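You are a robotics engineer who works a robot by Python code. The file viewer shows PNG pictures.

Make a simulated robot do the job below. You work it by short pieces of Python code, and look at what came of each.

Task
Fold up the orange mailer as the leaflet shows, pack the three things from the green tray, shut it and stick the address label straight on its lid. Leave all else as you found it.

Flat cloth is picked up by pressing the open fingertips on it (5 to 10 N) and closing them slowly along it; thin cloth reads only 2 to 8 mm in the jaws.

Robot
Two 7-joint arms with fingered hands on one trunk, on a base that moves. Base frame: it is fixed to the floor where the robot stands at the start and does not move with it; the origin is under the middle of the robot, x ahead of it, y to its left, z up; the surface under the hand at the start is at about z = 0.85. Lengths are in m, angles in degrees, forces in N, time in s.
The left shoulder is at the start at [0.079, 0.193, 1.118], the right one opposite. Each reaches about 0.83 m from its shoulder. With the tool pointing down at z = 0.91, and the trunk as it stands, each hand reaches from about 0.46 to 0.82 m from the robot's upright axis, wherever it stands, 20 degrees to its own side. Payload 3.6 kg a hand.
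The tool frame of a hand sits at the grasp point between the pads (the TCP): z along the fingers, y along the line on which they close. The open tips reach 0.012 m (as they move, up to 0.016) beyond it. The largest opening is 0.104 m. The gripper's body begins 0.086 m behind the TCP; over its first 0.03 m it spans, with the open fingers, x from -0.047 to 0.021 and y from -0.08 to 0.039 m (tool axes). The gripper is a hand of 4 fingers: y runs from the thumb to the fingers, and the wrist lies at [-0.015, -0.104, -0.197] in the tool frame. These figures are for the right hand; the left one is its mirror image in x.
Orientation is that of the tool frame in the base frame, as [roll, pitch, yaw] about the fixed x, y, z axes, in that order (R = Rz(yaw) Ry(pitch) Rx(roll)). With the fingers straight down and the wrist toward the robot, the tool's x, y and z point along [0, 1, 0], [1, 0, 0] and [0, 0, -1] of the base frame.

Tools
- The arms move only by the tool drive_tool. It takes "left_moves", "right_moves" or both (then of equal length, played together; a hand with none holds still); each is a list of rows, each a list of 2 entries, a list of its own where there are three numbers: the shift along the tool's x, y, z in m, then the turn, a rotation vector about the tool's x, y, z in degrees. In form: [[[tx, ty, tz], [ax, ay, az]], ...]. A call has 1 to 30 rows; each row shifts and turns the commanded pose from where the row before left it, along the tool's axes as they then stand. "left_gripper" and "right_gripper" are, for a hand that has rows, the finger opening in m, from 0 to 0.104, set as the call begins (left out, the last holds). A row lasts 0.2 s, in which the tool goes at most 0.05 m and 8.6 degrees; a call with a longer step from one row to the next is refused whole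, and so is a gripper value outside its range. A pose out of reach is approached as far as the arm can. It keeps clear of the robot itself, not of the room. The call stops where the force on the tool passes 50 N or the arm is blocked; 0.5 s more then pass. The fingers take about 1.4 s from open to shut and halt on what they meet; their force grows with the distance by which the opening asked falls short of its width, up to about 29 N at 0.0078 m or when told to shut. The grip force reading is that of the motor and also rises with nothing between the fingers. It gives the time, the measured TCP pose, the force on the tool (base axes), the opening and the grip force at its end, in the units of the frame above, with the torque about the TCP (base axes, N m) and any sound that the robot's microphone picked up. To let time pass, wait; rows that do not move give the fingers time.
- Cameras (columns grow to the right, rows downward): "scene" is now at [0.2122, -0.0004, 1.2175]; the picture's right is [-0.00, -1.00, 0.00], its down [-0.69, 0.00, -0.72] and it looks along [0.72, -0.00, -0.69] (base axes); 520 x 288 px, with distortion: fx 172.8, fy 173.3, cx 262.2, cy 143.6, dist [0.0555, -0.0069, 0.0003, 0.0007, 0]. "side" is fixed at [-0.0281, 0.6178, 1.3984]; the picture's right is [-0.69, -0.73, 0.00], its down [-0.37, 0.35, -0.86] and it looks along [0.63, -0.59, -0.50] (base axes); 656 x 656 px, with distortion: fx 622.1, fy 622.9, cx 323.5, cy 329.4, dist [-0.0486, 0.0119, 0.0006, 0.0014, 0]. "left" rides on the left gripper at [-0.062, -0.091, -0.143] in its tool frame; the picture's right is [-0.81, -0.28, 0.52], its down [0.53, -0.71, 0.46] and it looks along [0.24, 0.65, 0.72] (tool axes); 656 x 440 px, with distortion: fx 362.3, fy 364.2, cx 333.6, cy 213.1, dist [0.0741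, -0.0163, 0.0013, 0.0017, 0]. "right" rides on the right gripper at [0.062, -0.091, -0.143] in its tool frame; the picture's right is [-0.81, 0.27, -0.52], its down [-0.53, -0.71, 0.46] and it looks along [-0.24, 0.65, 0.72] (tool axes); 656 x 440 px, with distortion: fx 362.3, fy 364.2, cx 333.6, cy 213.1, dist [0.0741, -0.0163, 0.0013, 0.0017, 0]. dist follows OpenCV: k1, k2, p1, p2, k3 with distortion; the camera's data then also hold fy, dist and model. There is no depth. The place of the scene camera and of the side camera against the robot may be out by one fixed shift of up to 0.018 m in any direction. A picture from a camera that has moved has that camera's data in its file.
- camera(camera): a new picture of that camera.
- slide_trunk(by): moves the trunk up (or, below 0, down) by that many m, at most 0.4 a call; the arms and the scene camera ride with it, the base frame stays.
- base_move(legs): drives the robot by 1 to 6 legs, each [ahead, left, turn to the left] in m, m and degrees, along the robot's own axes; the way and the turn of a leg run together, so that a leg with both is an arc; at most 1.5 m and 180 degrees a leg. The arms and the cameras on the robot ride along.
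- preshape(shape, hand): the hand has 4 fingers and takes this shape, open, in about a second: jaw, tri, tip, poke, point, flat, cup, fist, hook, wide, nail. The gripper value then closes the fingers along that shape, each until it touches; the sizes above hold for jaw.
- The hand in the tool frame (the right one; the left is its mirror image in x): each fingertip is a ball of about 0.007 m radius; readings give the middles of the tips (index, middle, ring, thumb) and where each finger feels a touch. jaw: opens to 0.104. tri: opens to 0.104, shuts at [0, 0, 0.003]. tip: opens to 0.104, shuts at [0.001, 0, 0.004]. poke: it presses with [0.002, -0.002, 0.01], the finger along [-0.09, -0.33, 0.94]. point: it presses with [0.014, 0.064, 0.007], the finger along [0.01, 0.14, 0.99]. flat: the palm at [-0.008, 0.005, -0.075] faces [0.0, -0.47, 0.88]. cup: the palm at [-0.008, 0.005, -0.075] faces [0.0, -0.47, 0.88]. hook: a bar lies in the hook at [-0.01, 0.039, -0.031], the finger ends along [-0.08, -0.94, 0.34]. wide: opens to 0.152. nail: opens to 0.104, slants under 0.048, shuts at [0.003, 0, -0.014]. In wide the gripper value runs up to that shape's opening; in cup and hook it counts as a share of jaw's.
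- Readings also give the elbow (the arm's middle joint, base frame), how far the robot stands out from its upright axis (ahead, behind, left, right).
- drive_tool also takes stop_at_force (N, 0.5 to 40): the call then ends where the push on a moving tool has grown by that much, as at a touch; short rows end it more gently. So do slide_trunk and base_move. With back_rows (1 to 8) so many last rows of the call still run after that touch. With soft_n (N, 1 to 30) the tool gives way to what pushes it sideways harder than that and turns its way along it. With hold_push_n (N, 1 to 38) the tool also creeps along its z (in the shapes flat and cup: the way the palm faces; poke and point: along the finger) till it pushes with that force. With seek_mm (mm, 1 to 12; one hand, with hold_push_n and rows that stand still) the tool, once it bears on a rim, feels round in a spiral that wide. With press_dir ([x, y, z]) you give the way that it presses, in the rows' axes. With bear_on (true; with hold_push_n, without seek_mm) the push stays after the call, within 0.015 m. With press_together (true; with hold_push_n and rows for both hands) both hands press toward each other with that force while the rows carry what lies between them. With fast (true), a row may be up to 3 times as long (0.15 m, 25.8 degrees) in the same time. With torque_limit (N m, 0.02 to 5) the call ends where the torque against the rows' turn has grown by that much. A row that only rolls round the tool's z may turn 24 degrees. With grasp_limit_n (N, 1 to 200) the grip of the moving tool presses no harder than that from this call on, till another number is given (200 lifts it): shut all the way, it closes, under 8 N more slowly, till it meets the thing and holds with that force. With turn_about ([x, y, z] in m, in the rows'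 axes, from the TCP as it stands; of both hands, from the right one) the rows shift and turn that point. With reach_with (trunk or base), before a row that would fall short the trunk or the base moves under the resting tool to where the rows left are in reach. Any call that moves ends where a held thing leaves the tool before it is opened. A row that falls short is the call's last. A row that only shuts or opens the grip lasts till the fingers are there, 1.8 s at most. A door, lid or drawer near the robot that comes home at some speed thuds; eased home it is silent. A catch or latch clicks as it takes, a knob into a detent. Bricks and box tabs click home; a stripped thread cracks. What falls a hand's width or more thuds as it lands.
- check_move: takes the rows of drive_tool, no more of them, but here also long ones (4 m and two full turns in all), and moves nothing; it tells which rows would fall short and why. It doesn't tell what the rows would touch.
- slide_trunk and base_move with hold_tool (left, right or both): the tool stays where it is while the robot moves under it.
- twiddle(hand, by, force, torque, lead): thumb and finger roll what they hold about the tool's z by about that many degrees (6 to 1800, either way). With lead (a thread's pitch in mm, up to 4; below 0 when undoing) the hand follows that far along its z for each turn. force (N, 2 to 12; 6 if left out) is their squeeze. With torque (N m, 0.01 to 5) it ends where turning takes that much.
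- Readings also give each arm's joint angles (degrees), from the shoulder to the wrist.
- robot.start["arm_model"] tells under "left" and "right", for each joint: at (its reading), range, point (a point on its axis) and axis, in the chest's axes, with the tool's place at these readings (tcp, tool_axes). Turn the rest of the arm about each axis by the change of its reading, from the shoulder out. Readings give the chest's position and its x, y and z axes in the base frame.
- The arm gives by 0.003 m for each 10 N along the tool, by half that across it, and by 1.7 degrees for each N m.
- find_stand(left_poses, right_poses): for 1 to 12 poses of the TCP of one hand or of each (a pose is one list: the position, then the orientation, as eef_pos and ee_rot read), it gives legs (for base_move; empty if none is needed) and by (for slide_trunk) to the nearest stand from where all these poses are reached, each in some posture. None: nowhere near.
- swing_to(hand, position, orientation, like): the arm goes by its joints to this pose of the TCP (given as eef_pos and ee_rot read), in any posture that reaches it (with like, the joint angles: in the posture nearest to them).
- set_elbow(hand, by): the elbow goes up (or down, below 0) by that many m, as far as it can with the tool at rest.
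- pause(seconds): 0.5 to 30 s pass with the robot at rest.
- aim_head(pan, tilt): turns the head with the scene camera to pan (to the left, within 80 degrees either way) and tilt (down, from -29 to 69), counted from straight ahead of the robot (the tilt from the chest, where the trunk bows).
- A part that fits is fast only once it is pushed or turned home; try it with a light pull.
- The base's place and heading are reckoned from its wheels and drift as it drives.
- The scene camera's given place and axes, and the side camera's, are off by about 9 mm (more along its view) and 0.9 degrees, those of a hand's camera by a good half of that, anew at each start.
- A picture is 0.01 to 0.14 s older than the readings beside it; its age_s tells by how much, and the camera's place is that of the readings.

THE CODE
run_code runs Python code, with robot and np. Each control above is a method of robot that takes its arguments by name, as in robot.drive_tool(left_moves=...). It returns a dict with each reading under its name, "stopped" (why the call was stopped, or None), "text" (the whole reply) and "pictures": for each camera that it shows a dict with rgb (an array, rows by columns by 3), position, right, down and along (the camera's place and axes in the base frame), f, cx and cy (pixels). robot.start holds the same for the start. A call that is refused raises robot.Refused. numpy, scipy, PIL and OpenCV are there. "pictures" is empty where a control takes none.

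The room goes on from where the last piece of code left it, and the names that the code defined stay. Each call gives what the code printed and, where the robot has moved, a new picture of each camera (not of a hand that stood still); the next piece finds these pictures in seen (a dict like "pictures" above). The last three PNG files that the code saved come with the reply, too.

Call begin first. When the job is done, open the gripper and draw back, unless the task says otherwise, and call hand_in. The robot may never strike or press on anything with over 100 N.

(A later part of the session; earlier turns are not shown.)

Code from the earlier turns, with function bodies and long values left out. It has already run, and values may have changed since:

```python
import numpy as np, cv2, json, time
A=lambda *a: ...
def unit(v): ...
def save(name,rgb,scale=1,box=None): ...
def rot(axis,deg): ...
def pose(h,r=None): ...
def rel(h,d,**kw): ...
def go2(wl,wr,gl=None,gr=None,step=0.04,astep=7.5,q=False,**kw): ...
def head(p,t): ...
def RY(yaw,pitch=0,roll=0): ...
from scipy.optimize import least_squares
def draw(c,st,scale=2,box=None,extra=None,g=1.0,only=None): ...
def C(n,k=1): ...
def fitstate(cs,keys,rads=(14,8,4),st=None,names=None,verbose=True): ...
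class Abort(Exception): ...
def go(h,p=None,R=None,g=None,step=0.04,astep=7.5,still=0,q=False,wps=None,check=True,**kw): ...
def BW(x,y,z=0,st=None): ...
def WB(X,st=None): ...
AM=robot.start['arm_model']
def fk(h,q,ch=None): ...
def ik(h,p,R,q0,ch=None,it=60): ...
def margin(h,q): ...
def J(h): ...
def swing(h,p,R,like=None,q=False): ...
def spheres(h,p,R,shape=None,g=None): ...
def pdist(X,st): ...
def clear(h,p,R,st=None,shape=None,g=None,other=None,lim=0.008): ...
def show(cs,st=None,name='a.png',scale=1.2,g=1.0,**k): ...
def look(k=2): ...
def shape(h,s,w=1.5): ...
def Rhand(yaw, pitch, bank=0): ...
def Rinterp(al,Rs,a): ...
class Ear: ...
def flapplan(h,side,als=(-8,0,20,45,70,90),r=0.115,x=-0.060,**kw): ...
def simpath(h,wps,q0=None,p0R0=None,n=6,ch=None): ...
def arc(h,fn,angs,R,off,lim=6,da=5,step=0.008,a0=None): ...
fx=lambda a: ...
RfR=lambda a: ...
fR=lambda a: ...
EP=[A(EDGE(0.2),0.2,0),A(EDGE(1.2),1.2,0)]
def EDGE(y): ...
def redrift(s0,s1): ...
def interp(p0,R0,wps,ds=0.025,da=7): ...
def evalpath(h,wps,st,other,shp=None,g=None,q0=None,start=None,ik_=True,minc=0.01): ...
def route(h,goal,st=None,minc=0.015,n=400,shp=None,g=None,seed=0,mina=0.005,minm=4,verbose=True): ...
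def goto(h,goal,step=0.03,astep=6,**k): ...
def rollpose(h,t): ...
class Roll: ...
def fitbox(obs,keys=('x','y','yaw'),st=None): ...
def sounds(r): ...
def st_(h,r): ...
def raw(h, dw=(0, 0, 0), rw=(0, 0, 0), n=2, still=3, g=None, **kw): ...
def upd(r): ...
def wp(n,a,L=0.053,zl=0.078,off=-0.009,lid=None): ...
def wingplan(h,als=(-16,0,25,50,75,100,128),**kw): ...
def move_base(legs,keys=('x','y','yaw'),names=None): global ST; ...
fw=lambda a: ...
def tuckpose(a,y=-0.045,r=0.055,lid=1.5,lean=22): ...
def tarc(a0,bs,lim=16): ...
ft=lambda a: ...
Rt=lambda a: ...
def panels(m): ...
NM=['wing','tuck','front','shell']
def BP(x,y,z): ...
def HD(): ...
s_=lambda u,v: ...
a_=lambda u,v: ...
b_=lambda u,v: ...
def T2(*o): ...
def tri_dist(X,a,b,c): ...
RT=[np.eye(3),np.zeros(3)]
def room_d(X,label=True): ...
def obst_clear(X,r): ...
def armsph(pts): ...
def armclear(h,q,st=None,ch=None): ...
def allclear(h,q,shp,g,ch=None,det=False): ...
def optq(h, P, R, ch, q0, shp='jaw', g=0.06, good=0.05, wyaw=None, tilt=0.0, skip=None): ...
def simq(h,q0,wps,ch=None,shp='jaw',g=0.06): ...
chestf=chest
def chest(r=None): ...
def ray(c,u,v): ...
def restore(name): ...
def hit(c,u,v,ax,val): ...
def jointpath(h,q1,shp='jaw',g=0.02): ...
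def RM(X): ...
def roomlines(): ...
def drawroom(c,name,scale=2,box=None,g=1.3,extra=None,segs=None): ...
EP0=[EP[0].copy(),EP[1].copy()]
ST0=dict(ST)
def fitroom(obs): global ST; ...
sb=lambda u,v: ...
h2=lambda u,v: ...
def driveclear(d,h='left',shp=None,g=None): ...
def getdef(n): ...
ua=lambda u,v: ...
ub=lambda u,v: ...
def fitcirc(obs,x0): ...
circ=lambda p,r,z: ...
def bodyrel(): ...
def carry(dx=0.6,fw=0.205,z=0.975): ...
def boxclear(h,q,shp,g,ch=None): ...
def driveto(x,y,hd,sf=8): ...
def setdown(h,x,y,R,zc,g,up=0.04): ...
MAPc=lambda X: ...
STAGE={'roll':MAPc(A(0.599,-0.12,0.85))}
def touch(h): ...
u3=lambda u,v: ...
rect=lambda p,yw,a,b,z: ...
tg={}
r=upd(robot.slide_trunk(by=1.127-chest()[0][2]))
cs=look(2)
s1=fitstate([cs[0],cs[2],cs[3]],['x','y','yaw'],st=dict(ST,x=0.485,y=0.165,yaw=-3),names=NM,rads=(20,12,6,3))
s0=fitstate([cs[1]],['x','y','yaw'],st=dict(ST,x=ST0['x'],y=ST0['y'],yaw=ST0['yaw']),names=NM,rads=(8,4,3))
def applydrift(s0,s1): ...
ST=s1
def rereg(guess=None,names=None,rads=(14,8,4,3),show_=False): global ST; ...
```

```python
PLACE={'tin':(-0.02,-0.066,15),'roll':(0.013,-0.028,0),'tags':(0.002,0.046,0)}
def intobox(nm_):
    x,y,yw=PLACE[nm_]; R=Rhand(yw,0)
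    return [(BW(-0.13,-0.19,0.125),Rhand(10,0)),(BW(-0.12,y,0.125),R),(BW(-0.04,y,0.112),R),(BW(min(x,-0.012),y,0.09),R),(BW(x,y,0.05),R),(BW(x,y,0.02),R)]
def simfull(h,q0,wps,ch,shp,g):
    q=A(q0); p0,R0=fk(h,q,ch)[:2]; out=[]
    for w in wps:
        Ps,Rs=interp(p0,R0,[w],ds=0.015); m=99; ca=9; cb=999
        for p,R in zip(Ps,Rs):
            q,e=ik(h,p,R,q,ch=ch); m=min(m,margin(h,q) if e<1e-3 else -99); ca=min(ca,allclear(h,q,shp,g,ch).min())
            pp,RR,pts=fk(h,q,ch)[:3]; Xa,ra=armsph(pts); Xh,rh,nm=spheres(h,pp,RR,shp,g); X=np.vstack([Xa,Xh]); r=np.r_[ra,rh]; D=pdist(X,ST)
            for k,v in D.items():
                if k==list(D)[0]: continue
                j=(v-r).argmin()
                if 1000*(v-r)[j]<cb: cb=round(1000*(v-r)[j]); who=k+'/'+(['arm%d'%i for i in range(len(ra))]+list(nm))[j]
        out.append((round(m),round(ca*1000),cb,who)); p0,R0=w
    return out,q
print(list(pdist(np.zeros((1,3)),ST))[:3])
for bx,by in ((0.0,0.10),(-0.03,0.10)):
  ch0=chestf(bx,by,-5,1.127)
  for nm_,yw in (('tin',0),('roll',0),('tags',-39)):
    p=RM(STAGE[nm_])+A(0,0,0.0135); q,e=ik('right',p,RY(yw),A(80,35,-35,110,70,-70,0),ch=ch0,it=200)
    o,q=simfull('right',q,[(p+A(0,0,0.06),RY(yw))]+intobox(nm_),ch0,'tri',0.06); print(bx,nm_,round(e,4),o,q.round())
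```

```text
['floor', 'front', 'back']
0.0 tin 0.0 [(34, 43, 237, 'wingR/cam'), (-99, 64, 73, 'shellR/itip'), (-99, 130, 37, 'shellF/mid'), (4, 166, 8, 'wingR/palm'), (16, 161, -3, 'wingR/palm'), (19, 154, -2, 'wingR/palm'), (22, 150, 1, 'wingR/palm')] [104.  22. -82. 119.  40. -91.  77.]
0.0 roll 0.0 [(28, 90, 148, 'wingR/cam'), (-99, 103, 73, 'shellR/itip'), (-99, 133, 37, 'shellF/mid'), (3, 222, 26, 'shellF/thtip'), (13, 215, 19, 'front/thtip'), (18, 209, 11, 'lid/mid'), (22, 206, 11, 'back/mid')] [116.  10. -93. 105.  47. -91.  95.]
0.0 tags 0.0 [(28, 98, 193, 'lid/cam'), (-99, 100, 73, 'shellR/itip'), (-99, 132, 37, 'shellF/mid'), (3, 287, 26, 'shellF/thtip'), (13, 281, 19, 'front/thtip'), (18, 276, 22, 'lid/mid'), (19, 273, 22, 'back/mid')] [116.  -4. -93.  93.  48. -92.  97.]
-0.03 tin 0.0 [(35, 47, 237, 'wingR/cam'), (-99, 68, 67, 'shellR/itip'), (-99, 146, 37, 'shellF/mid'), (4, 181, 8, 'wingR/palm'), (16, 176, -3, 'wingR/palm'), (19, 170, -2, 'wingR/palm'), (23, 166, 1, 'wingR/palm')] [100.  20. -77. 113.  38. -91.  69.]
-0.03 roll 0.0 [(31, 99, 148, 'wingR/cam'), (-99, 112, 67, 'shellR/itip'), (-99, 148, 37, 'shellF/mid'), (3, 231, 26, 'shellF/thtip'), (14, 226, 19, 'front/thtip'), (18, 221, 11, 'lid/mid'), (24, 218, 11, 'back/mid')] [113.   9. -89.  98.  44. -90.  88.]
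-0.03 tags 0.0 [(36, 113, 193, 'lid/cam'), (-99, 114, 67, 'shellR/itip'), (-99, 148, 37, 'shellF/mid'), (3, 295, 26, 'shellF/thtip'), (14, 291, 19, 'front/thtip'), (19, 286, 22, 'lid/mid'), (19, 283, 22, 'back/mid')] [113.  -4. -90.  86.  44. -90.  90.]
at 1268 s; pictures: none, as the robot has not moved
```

```python
PLACE={'tin':(-0.018,0.068,0),'roll':(0.013,0.029,0),'tags':(0.0,-0.044,0)}
def intobox(nm_):
    x,y,yw=PLACE[nm_]; R=Rhand(yw,0)
    return [(BW(-0.03,-0.22,0.10),Rhand(10,8)),(BW(-0.07,-0.15,0.12),Rhand(15,14)),(BW(-0.07,y,0.118),Rhand(yw+8,12)),(BW(-0.03,y,0.108),Rhand(yw,6)),(BW(min(x,-0.012),y,0.085),R),(BW(x,y,0.05),R),(BW(x,y,0.02),R)]
for bx,by,cz in ((0.0,0.10,1.2),(0.02,0.10,1.25),(0.03,0.08,1.3)):
  ch0=chestf(bx,by,-5,cz)
  for nm_,yw in (('tin',0),('roll',0),('tags',-39)):
    p=RM(STAGE[nm_])+A(0,0,0.0135); q,e=ik('right',p,RY(yw),A(80,35,-35,110,70,-70,0),ch=ch0,it=200)
    o,q=simfull('right',q,[(p+A(0,0,0.05),RY(yw))]+intobox(nm_),ch0,'tri',0.06); print(bx,cz,nm_,round(e,4),o,q.round())
```

```text
0.0 1.2 tin 0.0 [(45, 52, 237, 'wingR/cam'), (6, 72, 81, 'shellR/itip'), (-99, 171, 37, 'shellR/itip'), (-99, 174, 31, 'wingR/ring'), (3, 332, 20, 'shellF/thtip'), (5, 344, 15, 'front/thtip'), (8, 339, 13, 'front/thtip'), (9, 335, 13, 'front/thbase')] [  69.  -13.  -65.   86.   -1. -100.   65.]
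0.0 1.2 roll 0.0 [(40, 106, 148, 'wingR/cam'), (6, 118, 81, 'shellR/itip'), (-99, 170, 37, 'shellR/itip'), (-99, 173, 31, 'wingR/ring'), (-99, 300, 20, 'shellF/thtip'), (3, 312, 18, 'front/thtip'), (8, 307, 11, 'lid/mid'), (15, 304, 11, 'back/mid')] [ 69.  -8. -61.  88.   2. -98.  61.]
0.0 1.2 tags 0.0 [(40, 111, 193, 'lid/cam'), (6, 111, 81, 'shellR/itip'), (-99, 172, 37, 'shellR/itip'), (-99, 175, 31, 'wingR/ring'), (-99, 240, 21, 'shellF/thtip'), (2, 240, 13, 'wingR/palm'), (6, 236, 13, 'wingR/palm'), (12, 234, 14, 'wingR/palm')] [  69.    7.  -63.  104.    9. -100.   64.]
0.02 1.25 tin 0.0 [(53, 59, 237, 'wingR/cam'), (10, 79, 81, 'shellR/itip'), (3, 217, 44, 'shellR/itip'), (5, 217, 31, 'wingR/ring'), (8, 351, 20, 'shellF/thtip'), (7, 366, 15, 'front/thtip'), (7, 364, 13, 'front/thtip'), (8, 362, 13, 'front/thbase')] [ 53. -14. -61.  80.  -9. -91.  61.]
0.02 1.25 roll 0.0002 [(47, 116, 148, 'wingR/cam'), (10, 129, 81, 'shellR/itip'), (3, 215, 44, 'shellR/itip'), (5, 215, 31, 'wingR/ring'), (9, 317, 20, 'shellF/thtip'), (11, 331, 18, 'front/thtip'), (14, 330, 11, 'lid/mid'), (14, 329, 11, 'back/mid')] [ 55.  -9. -59.  82.  -5. -89.  59.]
0.02 1.25 tags 0.0001 [(32, 119, 193, 'lid/cam'), (10, 120, 81, 'shellR/itip'), (3, 216, 44, 'shellR/itip'), (4, 216, 31, 'wingR/ring'), (8, 265, 20, 'shellF/thtip'), (9, 276, 13, 'wingR/palm'), (13, 276, 13, 'wingR/palm'), (19, 276, 14, 'wingR/palm')] [ 50.   4. -56.  98.  -2. -92.  56.]
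0.03 1.3 tin 0.0001 [(60, 62, 237, 'wingR/cam'), (19, 80, 81, 'shellR/itip'), (12, 255, 44, 'shellR/itip'), (10, 258, 31, 'wingR/ring'), (5, 376, 20, 'shellF/thtip'), (3, 378, 15, 'front/thtip'), (3, 386, 13, 'front/thtip'), (3, 395, 13, 'front/thbase')] [ 42. -20. -58.  65. -15. -79.  62.]
0.03 1.3 roll 0.0 [(54, 124, 148, 'wingR/cam'), (19, 136, 81, 'shellR/itip'), (12, 253, 44, 'shellR/itip'), (14, 255, 31, 'wingR/ring'), (11, 343, 20, 'shellF/thtip'), (10, 358, 18, 'front/thtip'), (9, 361, 11, 'lid/mid'), (9, 363, 11, 'back/mid')] [ 45. -14. -56.  68. -11. -78.  59.]
0.03 1.3 tags 0.0251 [(-99, 119, 184, 'lid/cam'), (19, 119, 81, 'shellR/itip'), (12, 215, 44, 'shellR/itip'), (14, 210, 31, 'wingR/ring'), (20, 240, 20, 'shellF/thtip'), (25, 247, 13, 'wingR/palm'), (30, 249, 13, 'wingR/palm'), (30, 253, 14, 'wingR/palm')] [ 69.   7. -94.  86.  21. -78.  89.]
at 1268 s; pictures: none, as the robot has not moved
```

```python
def ikopt(h,p,R,q0,ch,n=25):
    rg=A(AM[h]['range']); q,e=ik(h,p,R,q0,ch=ch,it=120)
    for i in range(n):
        if e>1e-3: break
        p1,R1,pts,axs=fk(h,q,ch); Jm=np.vstack([np.cross(axs,p1-pts).T,0.25*axs.T]); nv=np.linalg.svd(Jm)[2][-1]
        g=np.exp(-(q-rg[:,0])/12)-np.exp(-(rg[:,1]-q)/12); s=np.sign(nv@g)
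        q2,e2=ik(h,p,R,q+s*nv*6,ch=ch,it=20)
        if e2<1e-3 and margin(h,q2)>margin(h,q): q=q2
        else: break
    return q,e
keys=[(RM(STAGE['tin'])+A(0,0,0.0135),RY(0)),(RM(STAGE['tags'])+A(0,0,0.0135),RY(-39))]+intobox('tin')[1:5]+intobox('tin')[-1:]
res=[]
for bx in (-0.08,-0.02,0.04):
 for by in (0.1,0.17,0.24):
  for hd in (-5,-20):
   for cz in (1.127,1.2,1.26):
    ch0=chestf(bx,by,hd,cz); m=[]
    for p,R in keys:
        q,e=ikopt('right',p,R,A(70,25,-45,100,30,-80,50),ch0,n=8); m.append(round(margin('right',q)) if e<1e-3 else -99)
    res.append((min(m),bx,by,hd,cz,m))
for r_ in sorted(res,reverse=True)[:12]: print(r_)
```

```text
(3, -0.02, 0.1, -5, 1.2, [66, 27, 3, 12, 15, 15, 15])
(1, 0.04, 0.1, -5, 1.26, [65, 38, 1, 8, 16, 16, 16])
(-99, 0.04, 0.24, -5, 1.26, [48, -99, -99, 14, 16, 22, 29])
(-99, 0.04, 0.24, -5, 1.2, [67, 38, -99, -99, 16, 14, 17])
(-99, 0.04, 0.24, -5, 1.127, [62, 52, -99, 4, 15, 20, 17])
(-99, 0.04, 0.24, -20, 1.26, [-99, -99, 10, 23, 24, 26, 26])
(-99, 0.04, 0.24, -20, 1.2, [50, -99, -99, 12, 14, 19, 24])
(-99, 0.04, 0.24, -20, 1.127, [60, -99, -99, 14, 22, 20, 15])
(-99, 0.04, 0.17, -5, 1.26, [66, 18, -99, 15, 15, 21, 27])
(-99, 0.04, 0.17, -5, 1.2, [61, 54, -99, -99, 18, -99, 15])
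(-99, 0.04, 0.17, -5, 1.127, [53, 45, -99, 15, 25, 23, 17])
(-99, 0.04, 0.17, -20, 1.26, [45, -99, 8, 18, 15, 14, 14])
at 1268 s; pictures: none, as the robot has not moved
```

```python
def intobox(nm_):
    x,y,yw=PLACE[nm_]; R=Rhand(yw,0)
    return [(BW(0.0,-0.27,0.10),Rhand(5,22)),(BW(-0.055,-0.17,0.125),Rhand(0,30)),(BW(-0.055,y,0.125),Rhand(yw+8,30)),(BW(-0.015,y,0.11),Rhand(yw+3,22)),(BW(-0.004,y,0.075),Rhand(yw,9)),(BW(x,y,0.045),Rhand(yw,2)),(BW(x,y,0.02),R)]
for bx,by,cz in ((-0.04,0.10,1.2),(-0.02,0.12,1.2),(-0.04,0.10,1.16),(0.0,0.12,1.23)):
  ch0=chestf(bx,by,-5,cz)
  for nm_,yw in (('tin',0),('tags',-39)):
    p=RM(STAGE[nm_])+A(0,0,0.0135); q,e=ik('right',p,RY(yw),A(80,35,-35,110,70,-70,0),ch=ch0,it=200)
    o,q=simfull('right',q,[(p+A(0,0,0.05),RY(yw))]+intobox(nm_),ch0,'tri',0.06); print(bx,cz,nm_,round(e,4),[(a,c_) for a,b_,c_,d_ in o],q.round())
```

```text
-0.04 1.2 tin 0.0002 [(47, 237), (13, 135), (5, 47), (6, 21), (8, 17), (3, 16), (3, 13), (3, 13)] [ 64. -20. -52.  76. -11. -93.  53.]
-0.04 1.2 tags 0.0129 [(-99, 186), (13, 116), (5, 47), (6, 21), (14, 17), (15, 14), (17, 13), (20, 14)] [ 78.   7. -67.  95.  16. -93.  68.]
-0.02 1.2 tin 0.0002 [(47, 237), (10, 135), (-99, 47), (1, 21), (10, 17), (6, 16), (6, 13), (6, 13)] [ 60. -17. -51.  85. -13. -96.  51.]
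-0.02 1.2 tags 0.0002 [(25, 193), (10, 116), (-99, 47), (-99, 21), (16, 17), (12, 14), (13, 13), (15, 14)] [ 60.   2. -49. 102.  -1. -99.  49.]
-0.04 1.16 tin 0.0 [(41, 237), (10, 135), (1, 47), (3, 21), (8, 17), (5, 16), (4, 13), (4, 13)] [  73.  -19.  -55.   80.   -5. -100.   56.]
-0.04 1.16 tags 0.0001 [(21, 193), (10, 116), (1, 47), (3, 21), (10, 17), (8, 14), (9, 13), (11, 14)] [  72.   -0.  -52.   99.    5. -103.   52.]
0.0 1.23 tin 0.0 [(51, 237), (11, 135), (2, 47), (3, 21), (10, 17), (6, 16), (5, 13), (5, 13)] [ 49. -18. -49.  84. -19. -91.  48.]
0.0 1.23 tags 0.0001 [(23, 193), (11, 116), (2, 47), (3, 21), (17, 17), (17, 14), (17, 13), (20, 14)] [ 50.   2. -48. 101.  -5. -94.  47.]
at 1268 s; pictures: none, as the robot has not moved
```

```python
for bx,by,hd,cz in ((-0.05,0.16,-5,1.2),(-0.07,0.15,-5,1.2),(-0.05,0.16,5,1.2),(-0.05,0.16,-15,1.2),(-0.04,0.16,0,1.23),(-0.1,0.26,-5,1.23)):
  ch0=chestf(bx,by,hd,cz)
  for nm_,yw in (('tin',-15),):
    p=RM(STAGE[nm_])+A(0,0,0.0135); q,e=ik('right',p,RY(yw),A(80,35,-35,110,70,-70,0),ch=ch0,it=200)
    o,q=simfull('right',q,[(p+A(0,0,0.05),RY(yw))]+intobox(nm_),ch0,'tri',0.06); print(bx,by,hd,cz,nm_,round(e,4),[(a,c_) for a,b_,c_,d_ in o],q.round())
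```

```text
-0.05 0.16 -5 1.2 tin 0.0001 [(47, 210), (17, 135), (3, 47), (4, 21), (16, 17), (12, 16), (11, 13), (11, 13)] [ 63. -11. -49.  86.  -8. -94.  49.]
-0.07 0.15 -5 1.2 tin 0.0 [(49, 210), (21, 135), (7, 47), (8, 21), (15, 17), (10, 16), (10, 13), (10, 13)] [ 66. -13. -49.  79.  -6. -91.  50.]
-0.05 0.16 5 1.2 tin 0.0 [(47, 210), (11, 135), (-99, 56), (-99, 13), (16, 17), (14, 16), (13, 13), (14, 13)] [ 60.  -3. -43.  96.  -8. -99.  50.]
-0.05 0.16 -15 1.2 tin 0.0 [(46, 210), (25, 135), (10, 47), (11, 21), (8, 17), (3, 16), (2, 13), (2, 13)] [ 65. -21. -54.  76.  -7. -89.  48.]
-0.04 0.16 0 1.23 tin 0.0 [(51, 210), (17, 135), (3, 47), (4, 21), (20, 17), (15, 16), (14, 13), (15, 13)] [ 53.  -8. -44.  87. -12. -91.  47.]
-0.1 0.26 -5 1.23 tin 0.0747 [(-99, 186), (-99, 135), (19, 47), (18, 21), (34, 17), (38, 16), (38, 13), (37, 13)] [ 91.  14. -89.  81.  35. -71.  76.]
at 1268 s; pictures: none, as the robot has not moved
```

```python
b,Rb=bodyrel()
go2([(b+Rb@A(0.43,0.36,1.0),RY(-30,25))],[(b+Rb@A(0.48,-0.22,0.97),RY(30,20))],q=True)
r=upd(robot.slide_trunk(by=1.21-chest()[0][2])); print(r['stopped'],chest()[0])
head(0,38)
driveto(-0.065,0.16,-4)
cs=rereg(); show(cs,ST,'b.png',scale=1.0); drawroom(cs[0],'a.png',scale=2.5,extra=np.array([RM(v)+A(0,0,0.015) for v in STAGE.values()]))
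print(J('left'),J('right'),pose('left')[0],pose('right')[0])
```

```text
None [-0.2421  0.0581  1.2067]
base [-0.0665, 0.1597, -3.9] None None {}
fit {'x': 0.4876, 'y': 0.1716, 'yaw': -4.9} med 0.25 n 41
fit {'x': 0.4842, 'y': 0.1673, 'yaw': -3.9} med 0.5 n 93
drift -0.0034 -0.0043 1.02
[ 16.3  54.2  43.2 123.   88.1 -72.4 -14.7] [ 45.7  71.2  -9.9 128.5  73.  -53.5  11.2] [0.3887 0.4842 1.0868] [ 0.3973 -0.0969  1.0527]
at 1277 s; pictures: scene, right, left, side, b.png, a.png
```

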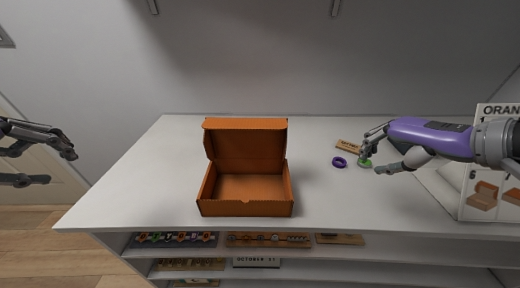

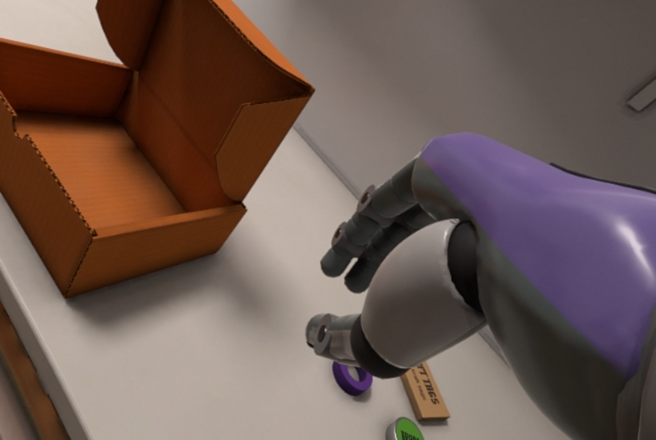

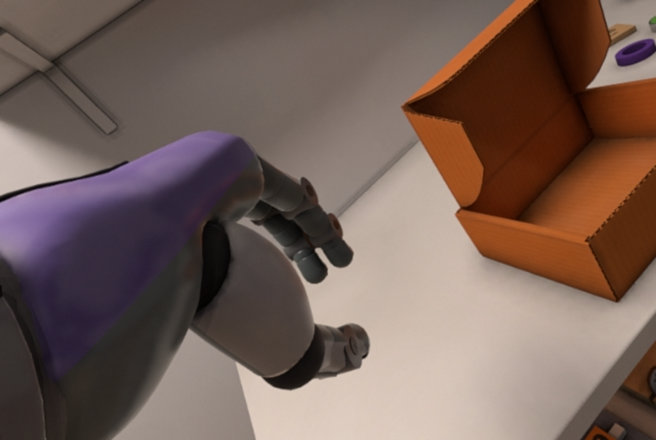

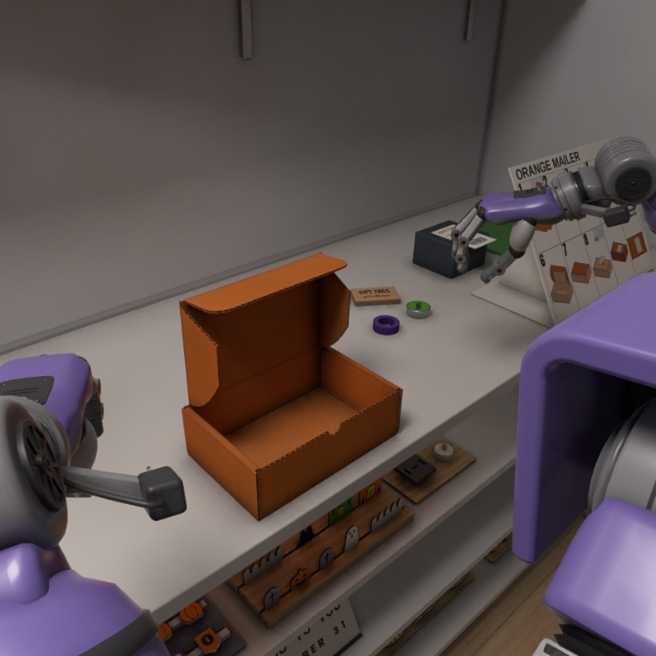

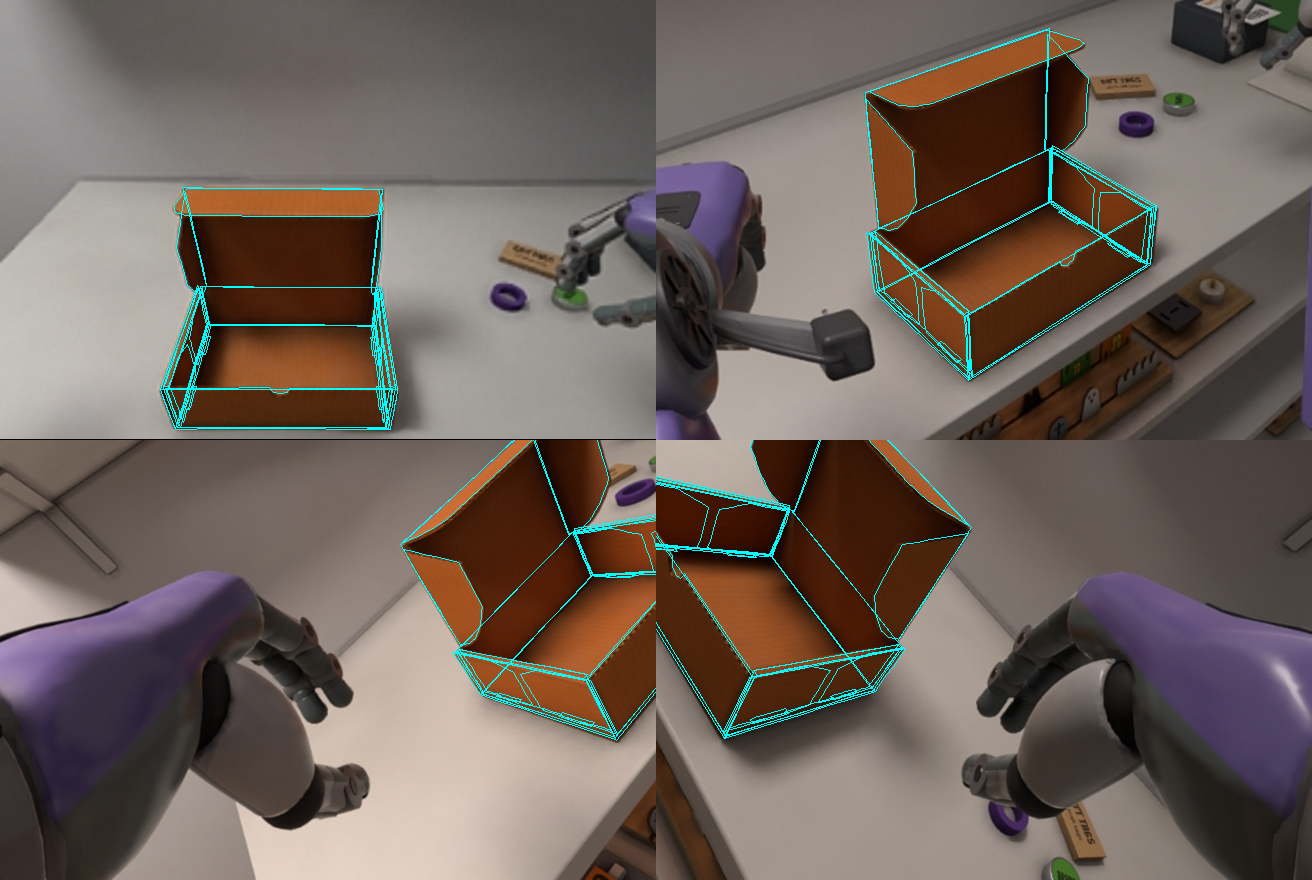

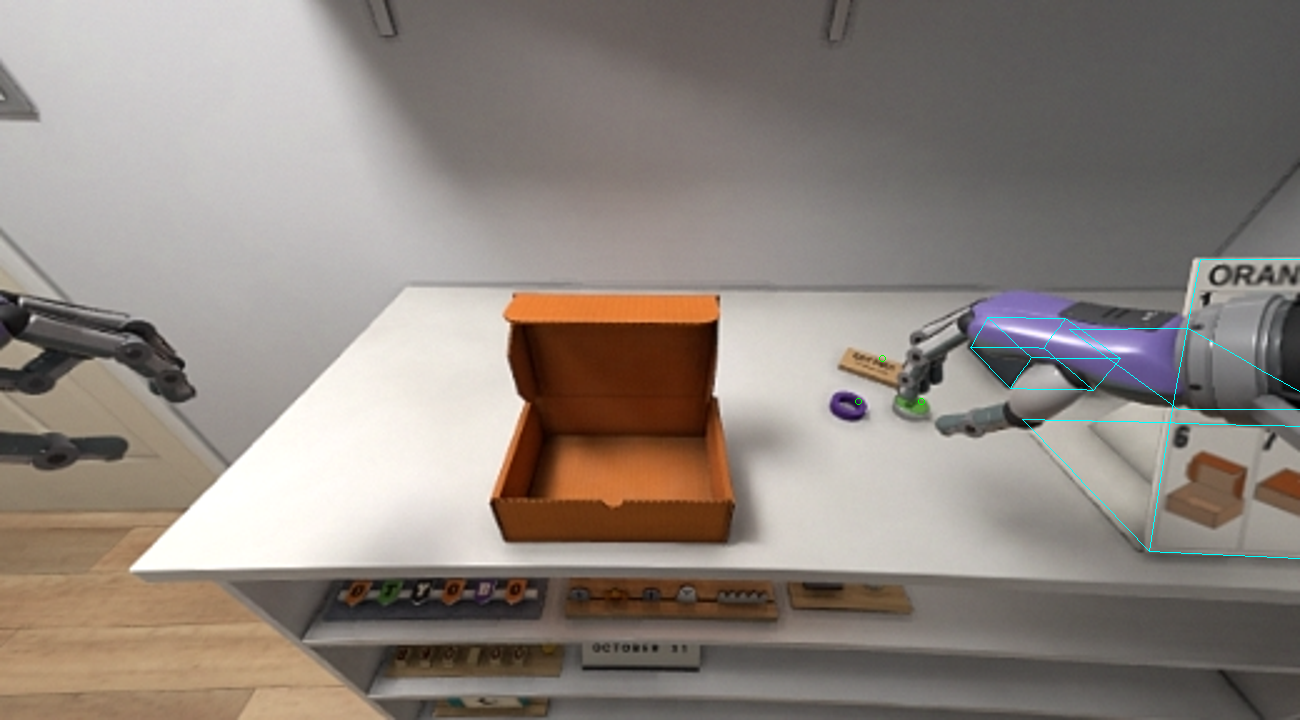

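```python
sd=cs[1]; G={'tin':hit(sd,418.5,306,2,0.867),'roll':hit(sd,386,321.5,2,0.865),'tags':hit(sd,375,294,2,0.862)}; print(G)
shape('right','tri',0.5)
p=A(G['tin'][0],G['tin'][1],0.905); R=RY(-10)
w=[(A(0.5,-0.17,0.99),RY(10,15)),(p,R)]; print(simfull('right',J('right'),w,None,'tri',0.062))
go('right',wps=w,g=0.062,step=0.03,still=2)
c=C('right',3); draw(c,None,3,(100,100,520,440),extra=np.vstack([circ(G['tin'],0.0198,0.867),circ(G['roll'],0.024,0.865)]),g=1.4).save('a.png'); print(J('right'))
```

```text
{'tin': array([ 0.5807, -0.2497,  0.867 ]), 'roll': array([ 0.5889, -0.1632,  0.865 ]), 'tags': array([ 0.6754, -0.2379,  0.862 ])}
([(17, 177, 144, 'wingR/itip'), (42, 103, 193, 'tuck/cam')], array([ 78.0202,  38.139 , -32.7627,  62.9783,  41.7368, -65.1798,  12.6896]))
  right [0.5788, -0.2497, 0.9053] [-179.7, 0.0, 79.9] F [-0.5, 0.2, -0.1] w 0.0631 g 0.0 
[ 78.1  37.9 -32.4  62.8  41.6 -65.7  12.5]
at 1282 s; pictures: scene, right, side, a.png
```

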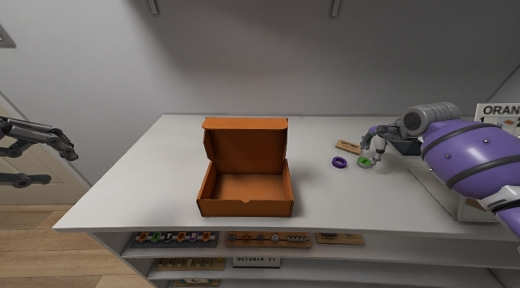

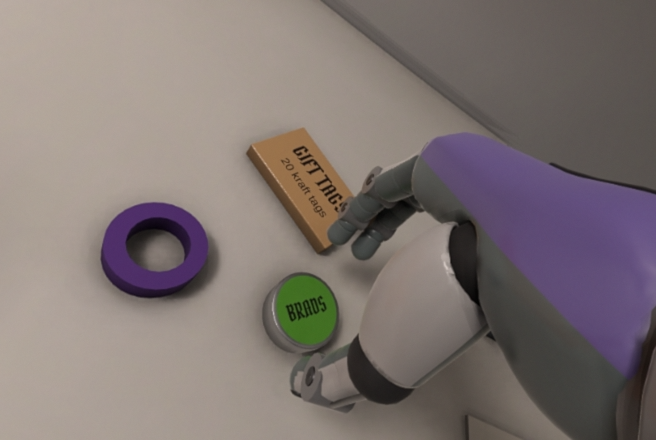

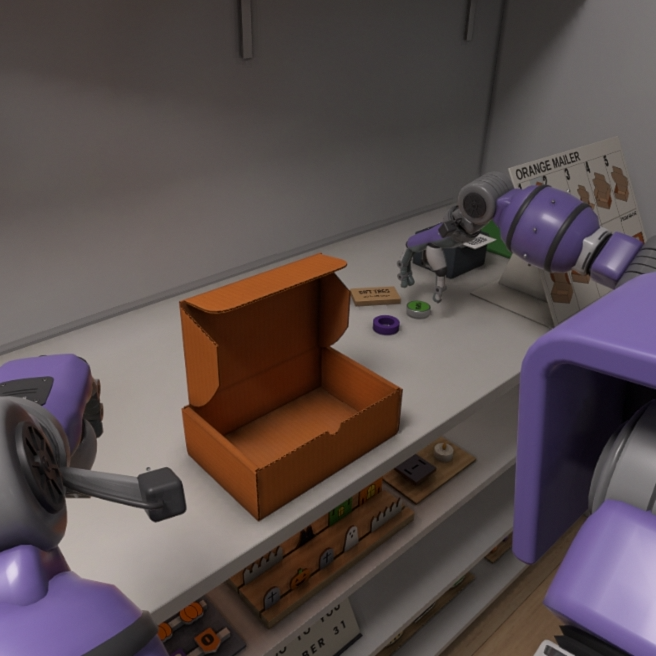

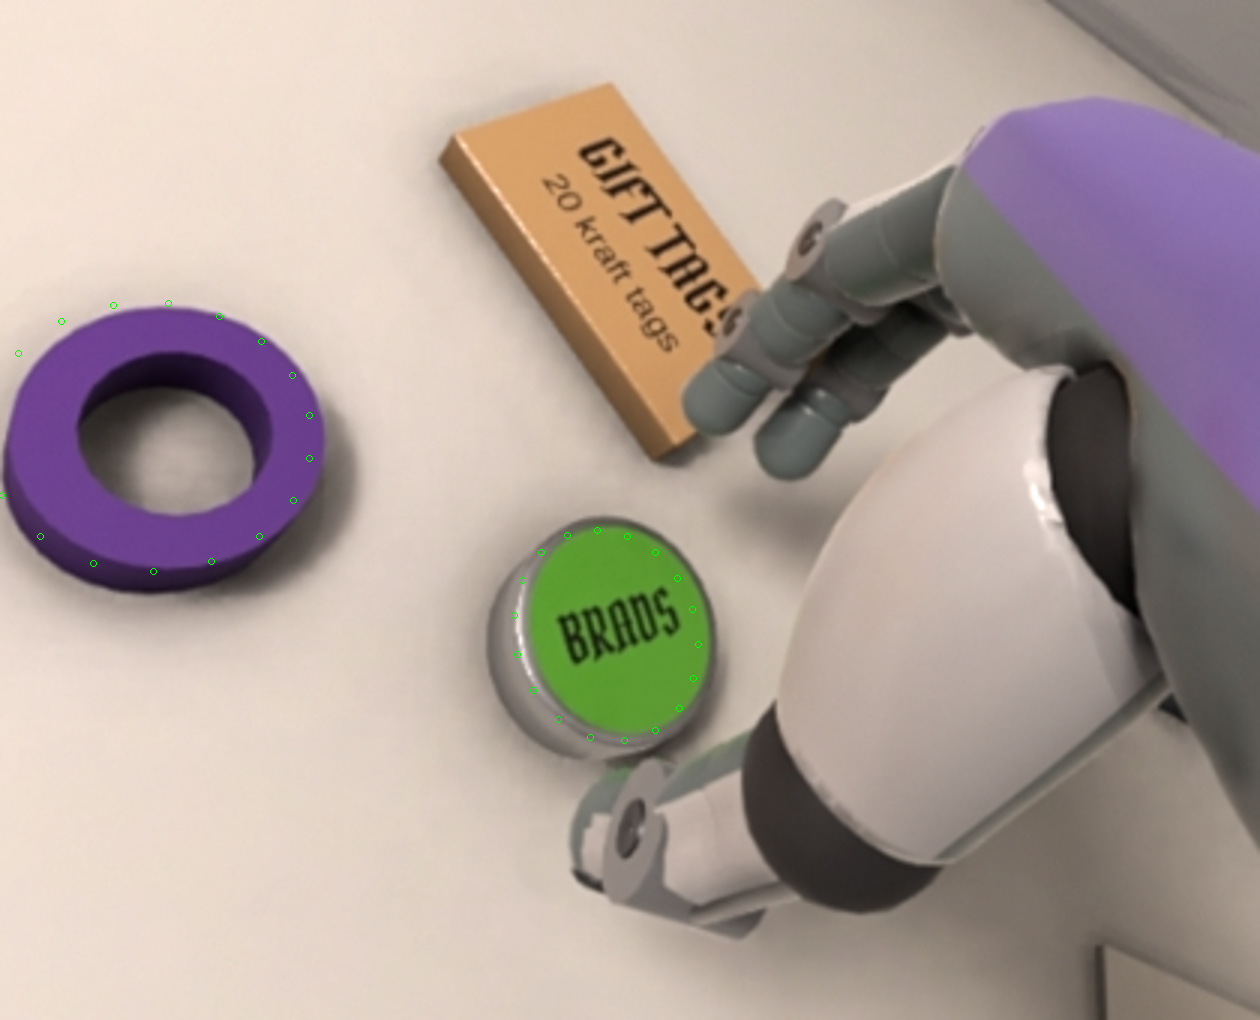

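```python
v3=lambda u,v:(100+(u+0.5)/3-0.5,100+(v+0.5)/3-0.5)
def circfit(c,pts,z,f=v3):
    P_=np.array([hit(c,*f(*p),2,z) for p in pts]); s=least_squares(lambda x:np.hypot(*(P_[:,:2]-x[:2]).T)-x[2],[*P_.mean(0)[:2],0.02]); print(s.x.round(4),(s.fun*1000).round(1)); return A(s.x[0],s.x[1],z)
G['tin']=circfit(c,[(529,620),(548,553),(605,525),(680,562),(710,645),(688,710),(635,734),(563,700)],0.8675)
G['roll']=circfit(c,[(10,440),(55,345),(165,307),(280,345),(324,435),(280,525),(170,567),(55,530)],0.865)
P_=np.array([hit(c,*v3(*p),2,0.862) for p in [(456,134),(612,83),(672,447)]]); print(P_.round(4)); G['tags']=(P_[1]+P_[2])/2; e=unit(P_[0]-P_[2]); TY=np.degrees(np.arctan2(e[1],e[0]))-90; print(G['tags'],TY)
R=RY(-25); p=A(*G['tin'][:2],0.863)
tp=p+np.array([[0.008,0.036,0],[-0.008,0.037,0],[0,-0.036,0]])@R.T; print('tips to pack corner',np.linalg.norm(tp[:,:2]-P_[2,:2],axis=1))
print(simfull('right',J('right'),[(p+A(0,0,0.02),R),(p,R)],None,'tri',0.058))
```

```text
[ 0.5825 -0.252   0.0198] [-0.1  0.4  0.  -0.3 -0.1  0.4  0.  -0.4]
[ 0.59   -0.1656  0.0235] [-0.1 -0.2 -0.2  0.4  0.  -0.4  0.1  0.4]
[[ 0.6827 -0.1908  0.862 ]
 [ 0.725  -0.2237  0.862 ]
 [ 0.6276 -0.2587  0.862 ]]
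[ 0.6763 -0.2412  0.862 ] -39.08791432353755
tips to pack corner [0.0092 0.0221 0.0808]
([(48, 108, 175, 'lid/cam'), (50, 120, 175, 'lid/cam')], array([ 75.4347,  34.2319, -33.9084,  60.1616,  28.7916, -64.0177,  31.1497]))
at 1282 s; pictures: none, as the robot has not moved
```

```python
def pickup(h,xy,R,zc,g,lim=11,up=0.04):
    p=A(xy[0],xy[1],zc); o=simfull(h,J(h),[(p+A(0,0,0.03),R),(p,R)],None,'tri',g)[0]; print(o); assert min(x[0] for x in o)>2 and min(x[1] for x in o)>15
    go(h,p+A(0,0,0.03),R,g=g,step=0.02,q=True); go(h,p+A(0,0,0.012),R,step=0.008,q=True)
    go(h,p-A(0,0,0.004),R,step=0.002,stop_at_force=1.5)
    if pose(h)[0][2]>zc+0.003: raise Abort('stopped high')
    go(h,g=0.0,still=6,grasp_limit_n=lim); rel(h,(0,0,up),step=0.01,still=1)
pickup('right',G['tin'],RY(-45),0.862,0.058)
c=C('right',2); save('a.png',np.clip(c['rgb']*1.4,0,255).astype(np.uint8),3,(100,100,520,440))
o,q=simfull('right',J('right'),intobox('tin'),None,'tri',0.045); print(o,q.round())
```

```text
[(38, 110, 155, 'lid/cam'), (39, 129, 155, 'lid/cam')]
t 1286.2 STOP: stopped in row 9 (right hand): the force on the tool changed by as much as was asked; the commanded 
  right [0.5833, -0.2534, 0.8619] [-179.9, 0.0, 45.2] F [-0.2, -0.4, 0.8] w 0.0582 g 0.2 [None, [-0.0126, 0.0348, 0.0118], None, None]
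  right [0.5834, -0.2534, 0.8618] [-179.8, 0.0, 45.2] F [0.3, 0.4, -0.6] w 0.0369 g 11.1 [[0.0074, 0.021, 0.0041], [-0.0071, 0.0209, 0.0043], None, [-0.001, -0.0226, 0.0032]]
  right [0.5831, -0.2528, 0.9027] [180.0, 0.1, 45.1] F [0.6, 0.3, -0.4] w 0.0366 g 11.1 [[0.0078, 0.0218, 0.0038], [-0.0071, 0.0198, 0.0038], None, [-0.0005, -0.0232, 0.003]]
[(21, 138, 120, 'wingR/cam'), (6, 260, 49, 'shellR/thtip'), (6, 285, 24, 'shellF/thtip'), (18, 369, 23, 'wingL/index'), (14, 387, 16, 'wingL/palm'), (13, 401, 16, 'wingL/palm'), (13, 404, 16, 'front/thbase')] [ 63. -10. -48.  85.  -6. -92.  48.]
at 1290 s; pictures: scene, right, side, a.png
```

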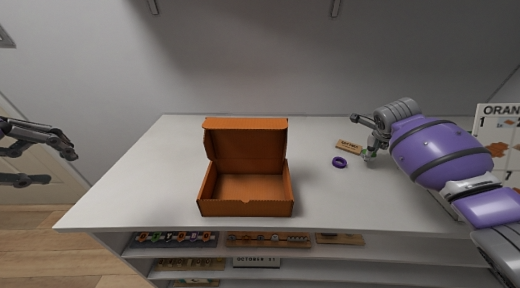

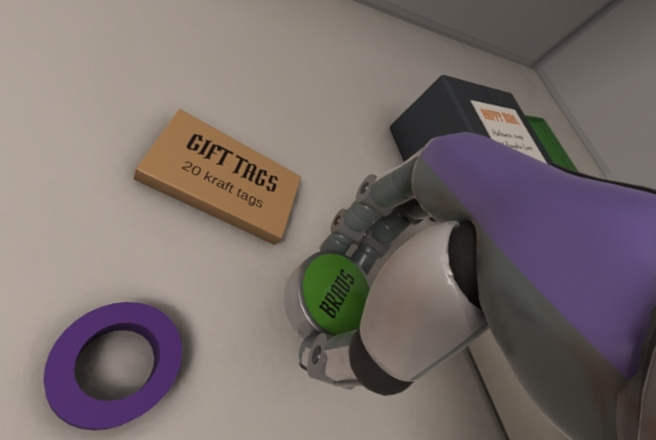

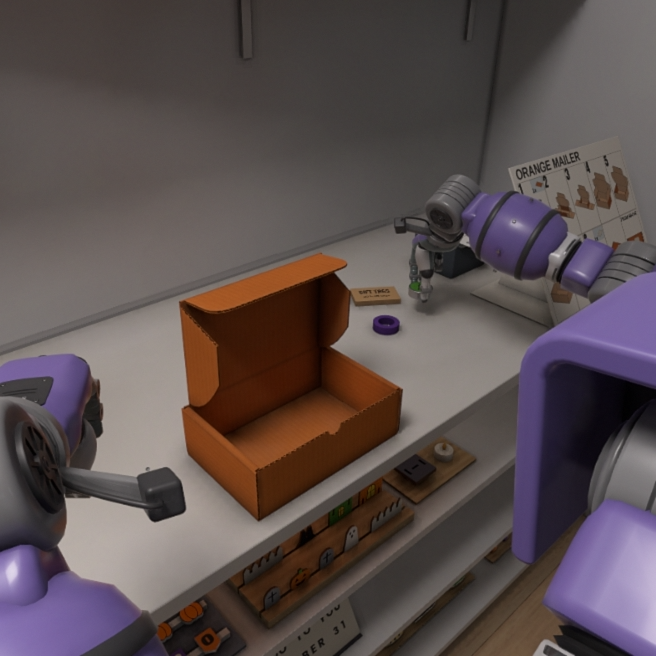

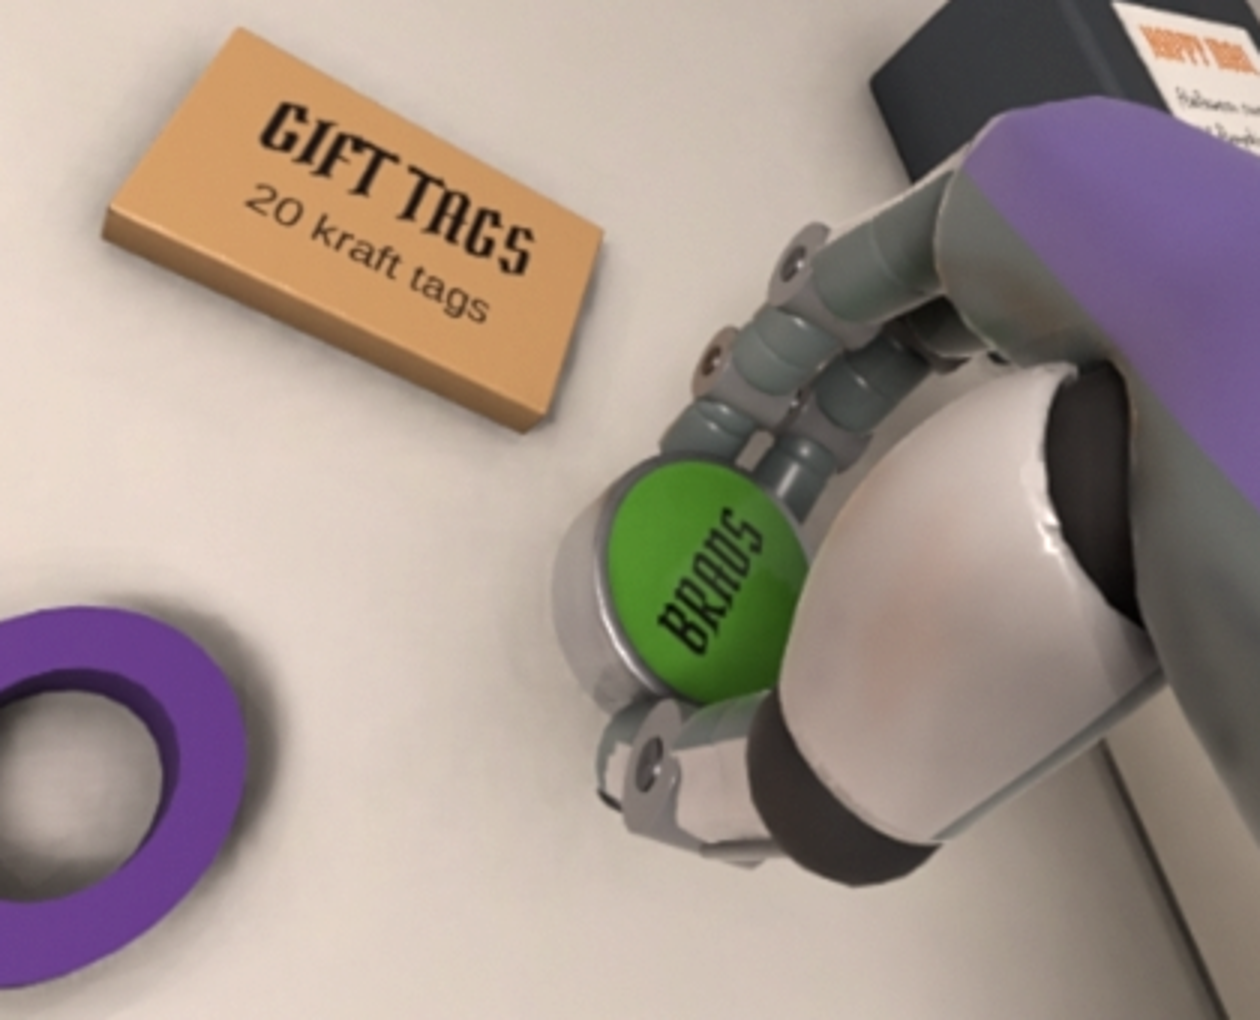

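```python
W=intobox('tin')
go('right',wps=W[:4],step=0.02,astep=5,still=1); print(J('right'))
cs=look(1); show(cs,ST,'b.png',scale=1.0)
print(simfull('right',J('right'),W[4:],None,'tri',0.045))
```

```text
right [0.4749, 0.2352, 0.9602] [158.0, 0.0, 89.3] F [0.2, 0.1, -0.7] w 0.0366 g 11.0 [[0.0087, 0.0212, 0.0035], [-0.0077, 0.0204, 0.0046], None, [-0.0004, -0.0226, 0.0035]]
[ 67.2  -2.  -59.4 101.9 -14.3 -92.4  55.1]
([(17, 371, 16, 'wingL/palm'), (16, 385, 16, 'wingL/palm'), (16, 388, 16, 'front/thbase')], array([ 65.6476,  -7.0549, -52.567 ,  84.9481,  -1.6348, -92.4453,  52.6691]))
at 1297 s; pictures: scene, right, side, b.png
```

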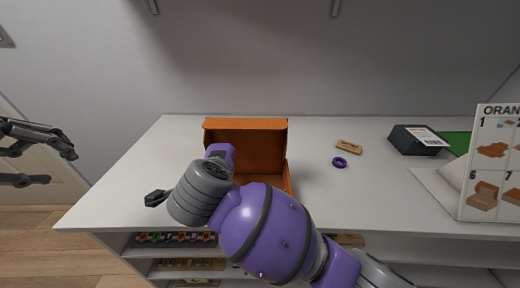

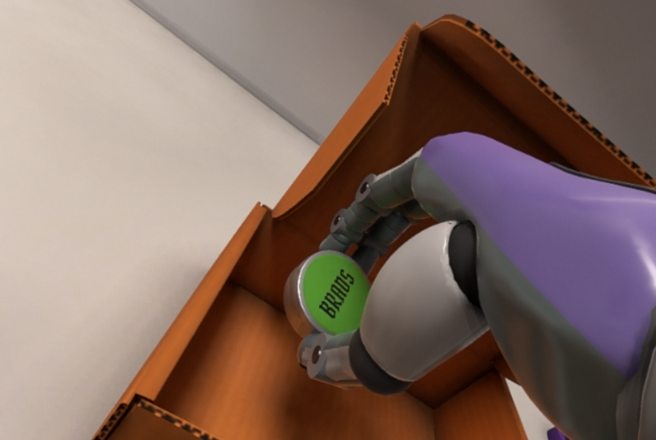

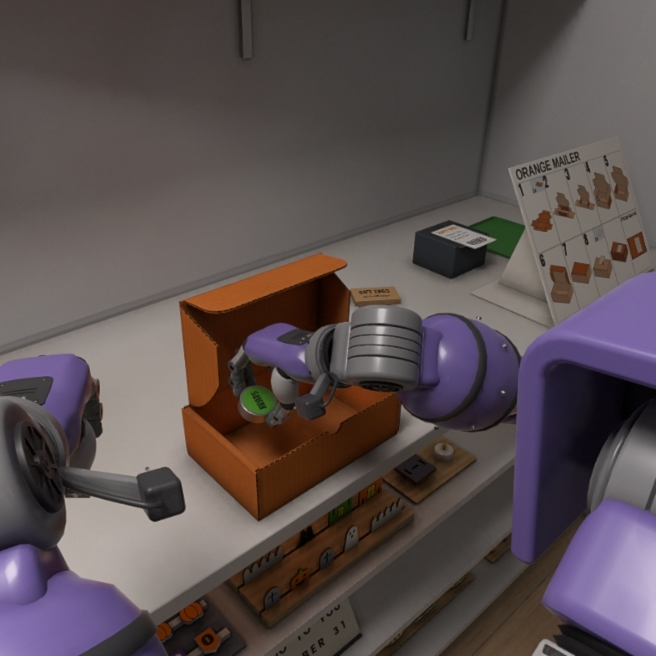

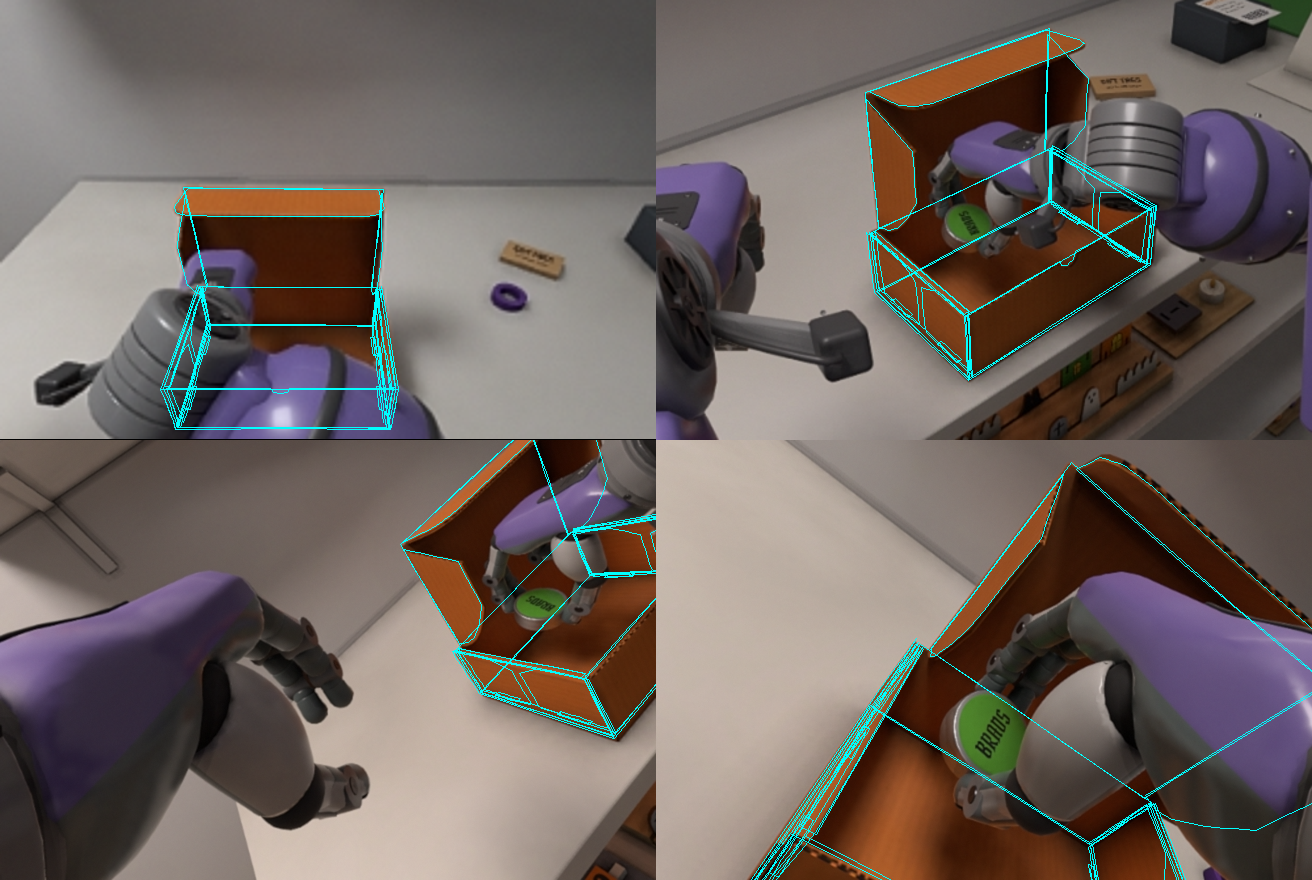

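```python
def dropin(nm_,W,g):
    x,y,yw=PLACE[nm_]
    r=go('right',wps=W[4:],step=0.006,astep=2,stop_at_force=3,q=True)
    if r['stopped']: raise Abort('touched on way in')
    go('right',BW(x,y,0.009),W[-1][1],step=0.0015,stop_at_force=1.5); z=WB(pose('right')[0]); print(z)
    if np.ravel(z)[2]>0.017: raise Abort('high')
    go('right',g=g,still=4,q=True)
    go('right',wps=W[3:6][::-1],step=0.012,astep=4,q=True)
dropin('tin',W,0.056)
cs=look(1); show(cs,ST,'b.png',scale=1.0)
```

```text
t 1302.7 STOP: stopped in row 7 (right hand): the force on the tool changed by as much as was asked; the commanded 
  right [0.4707, 0.2376, 0.865] [180.0, 0.0, 85.9] F [0.6, -0.9, 1.0] w 0.0359 g 11.9 [[0.0084, 0.0208, 0.0046], [-0.0077, 0.0207, 0.0029], None, [-0.0012, -0.0231, 0.0035]]
[-0.0182  0.0692  0.0135]
at 1307 s; pictures: scene, right, side, b.png
```

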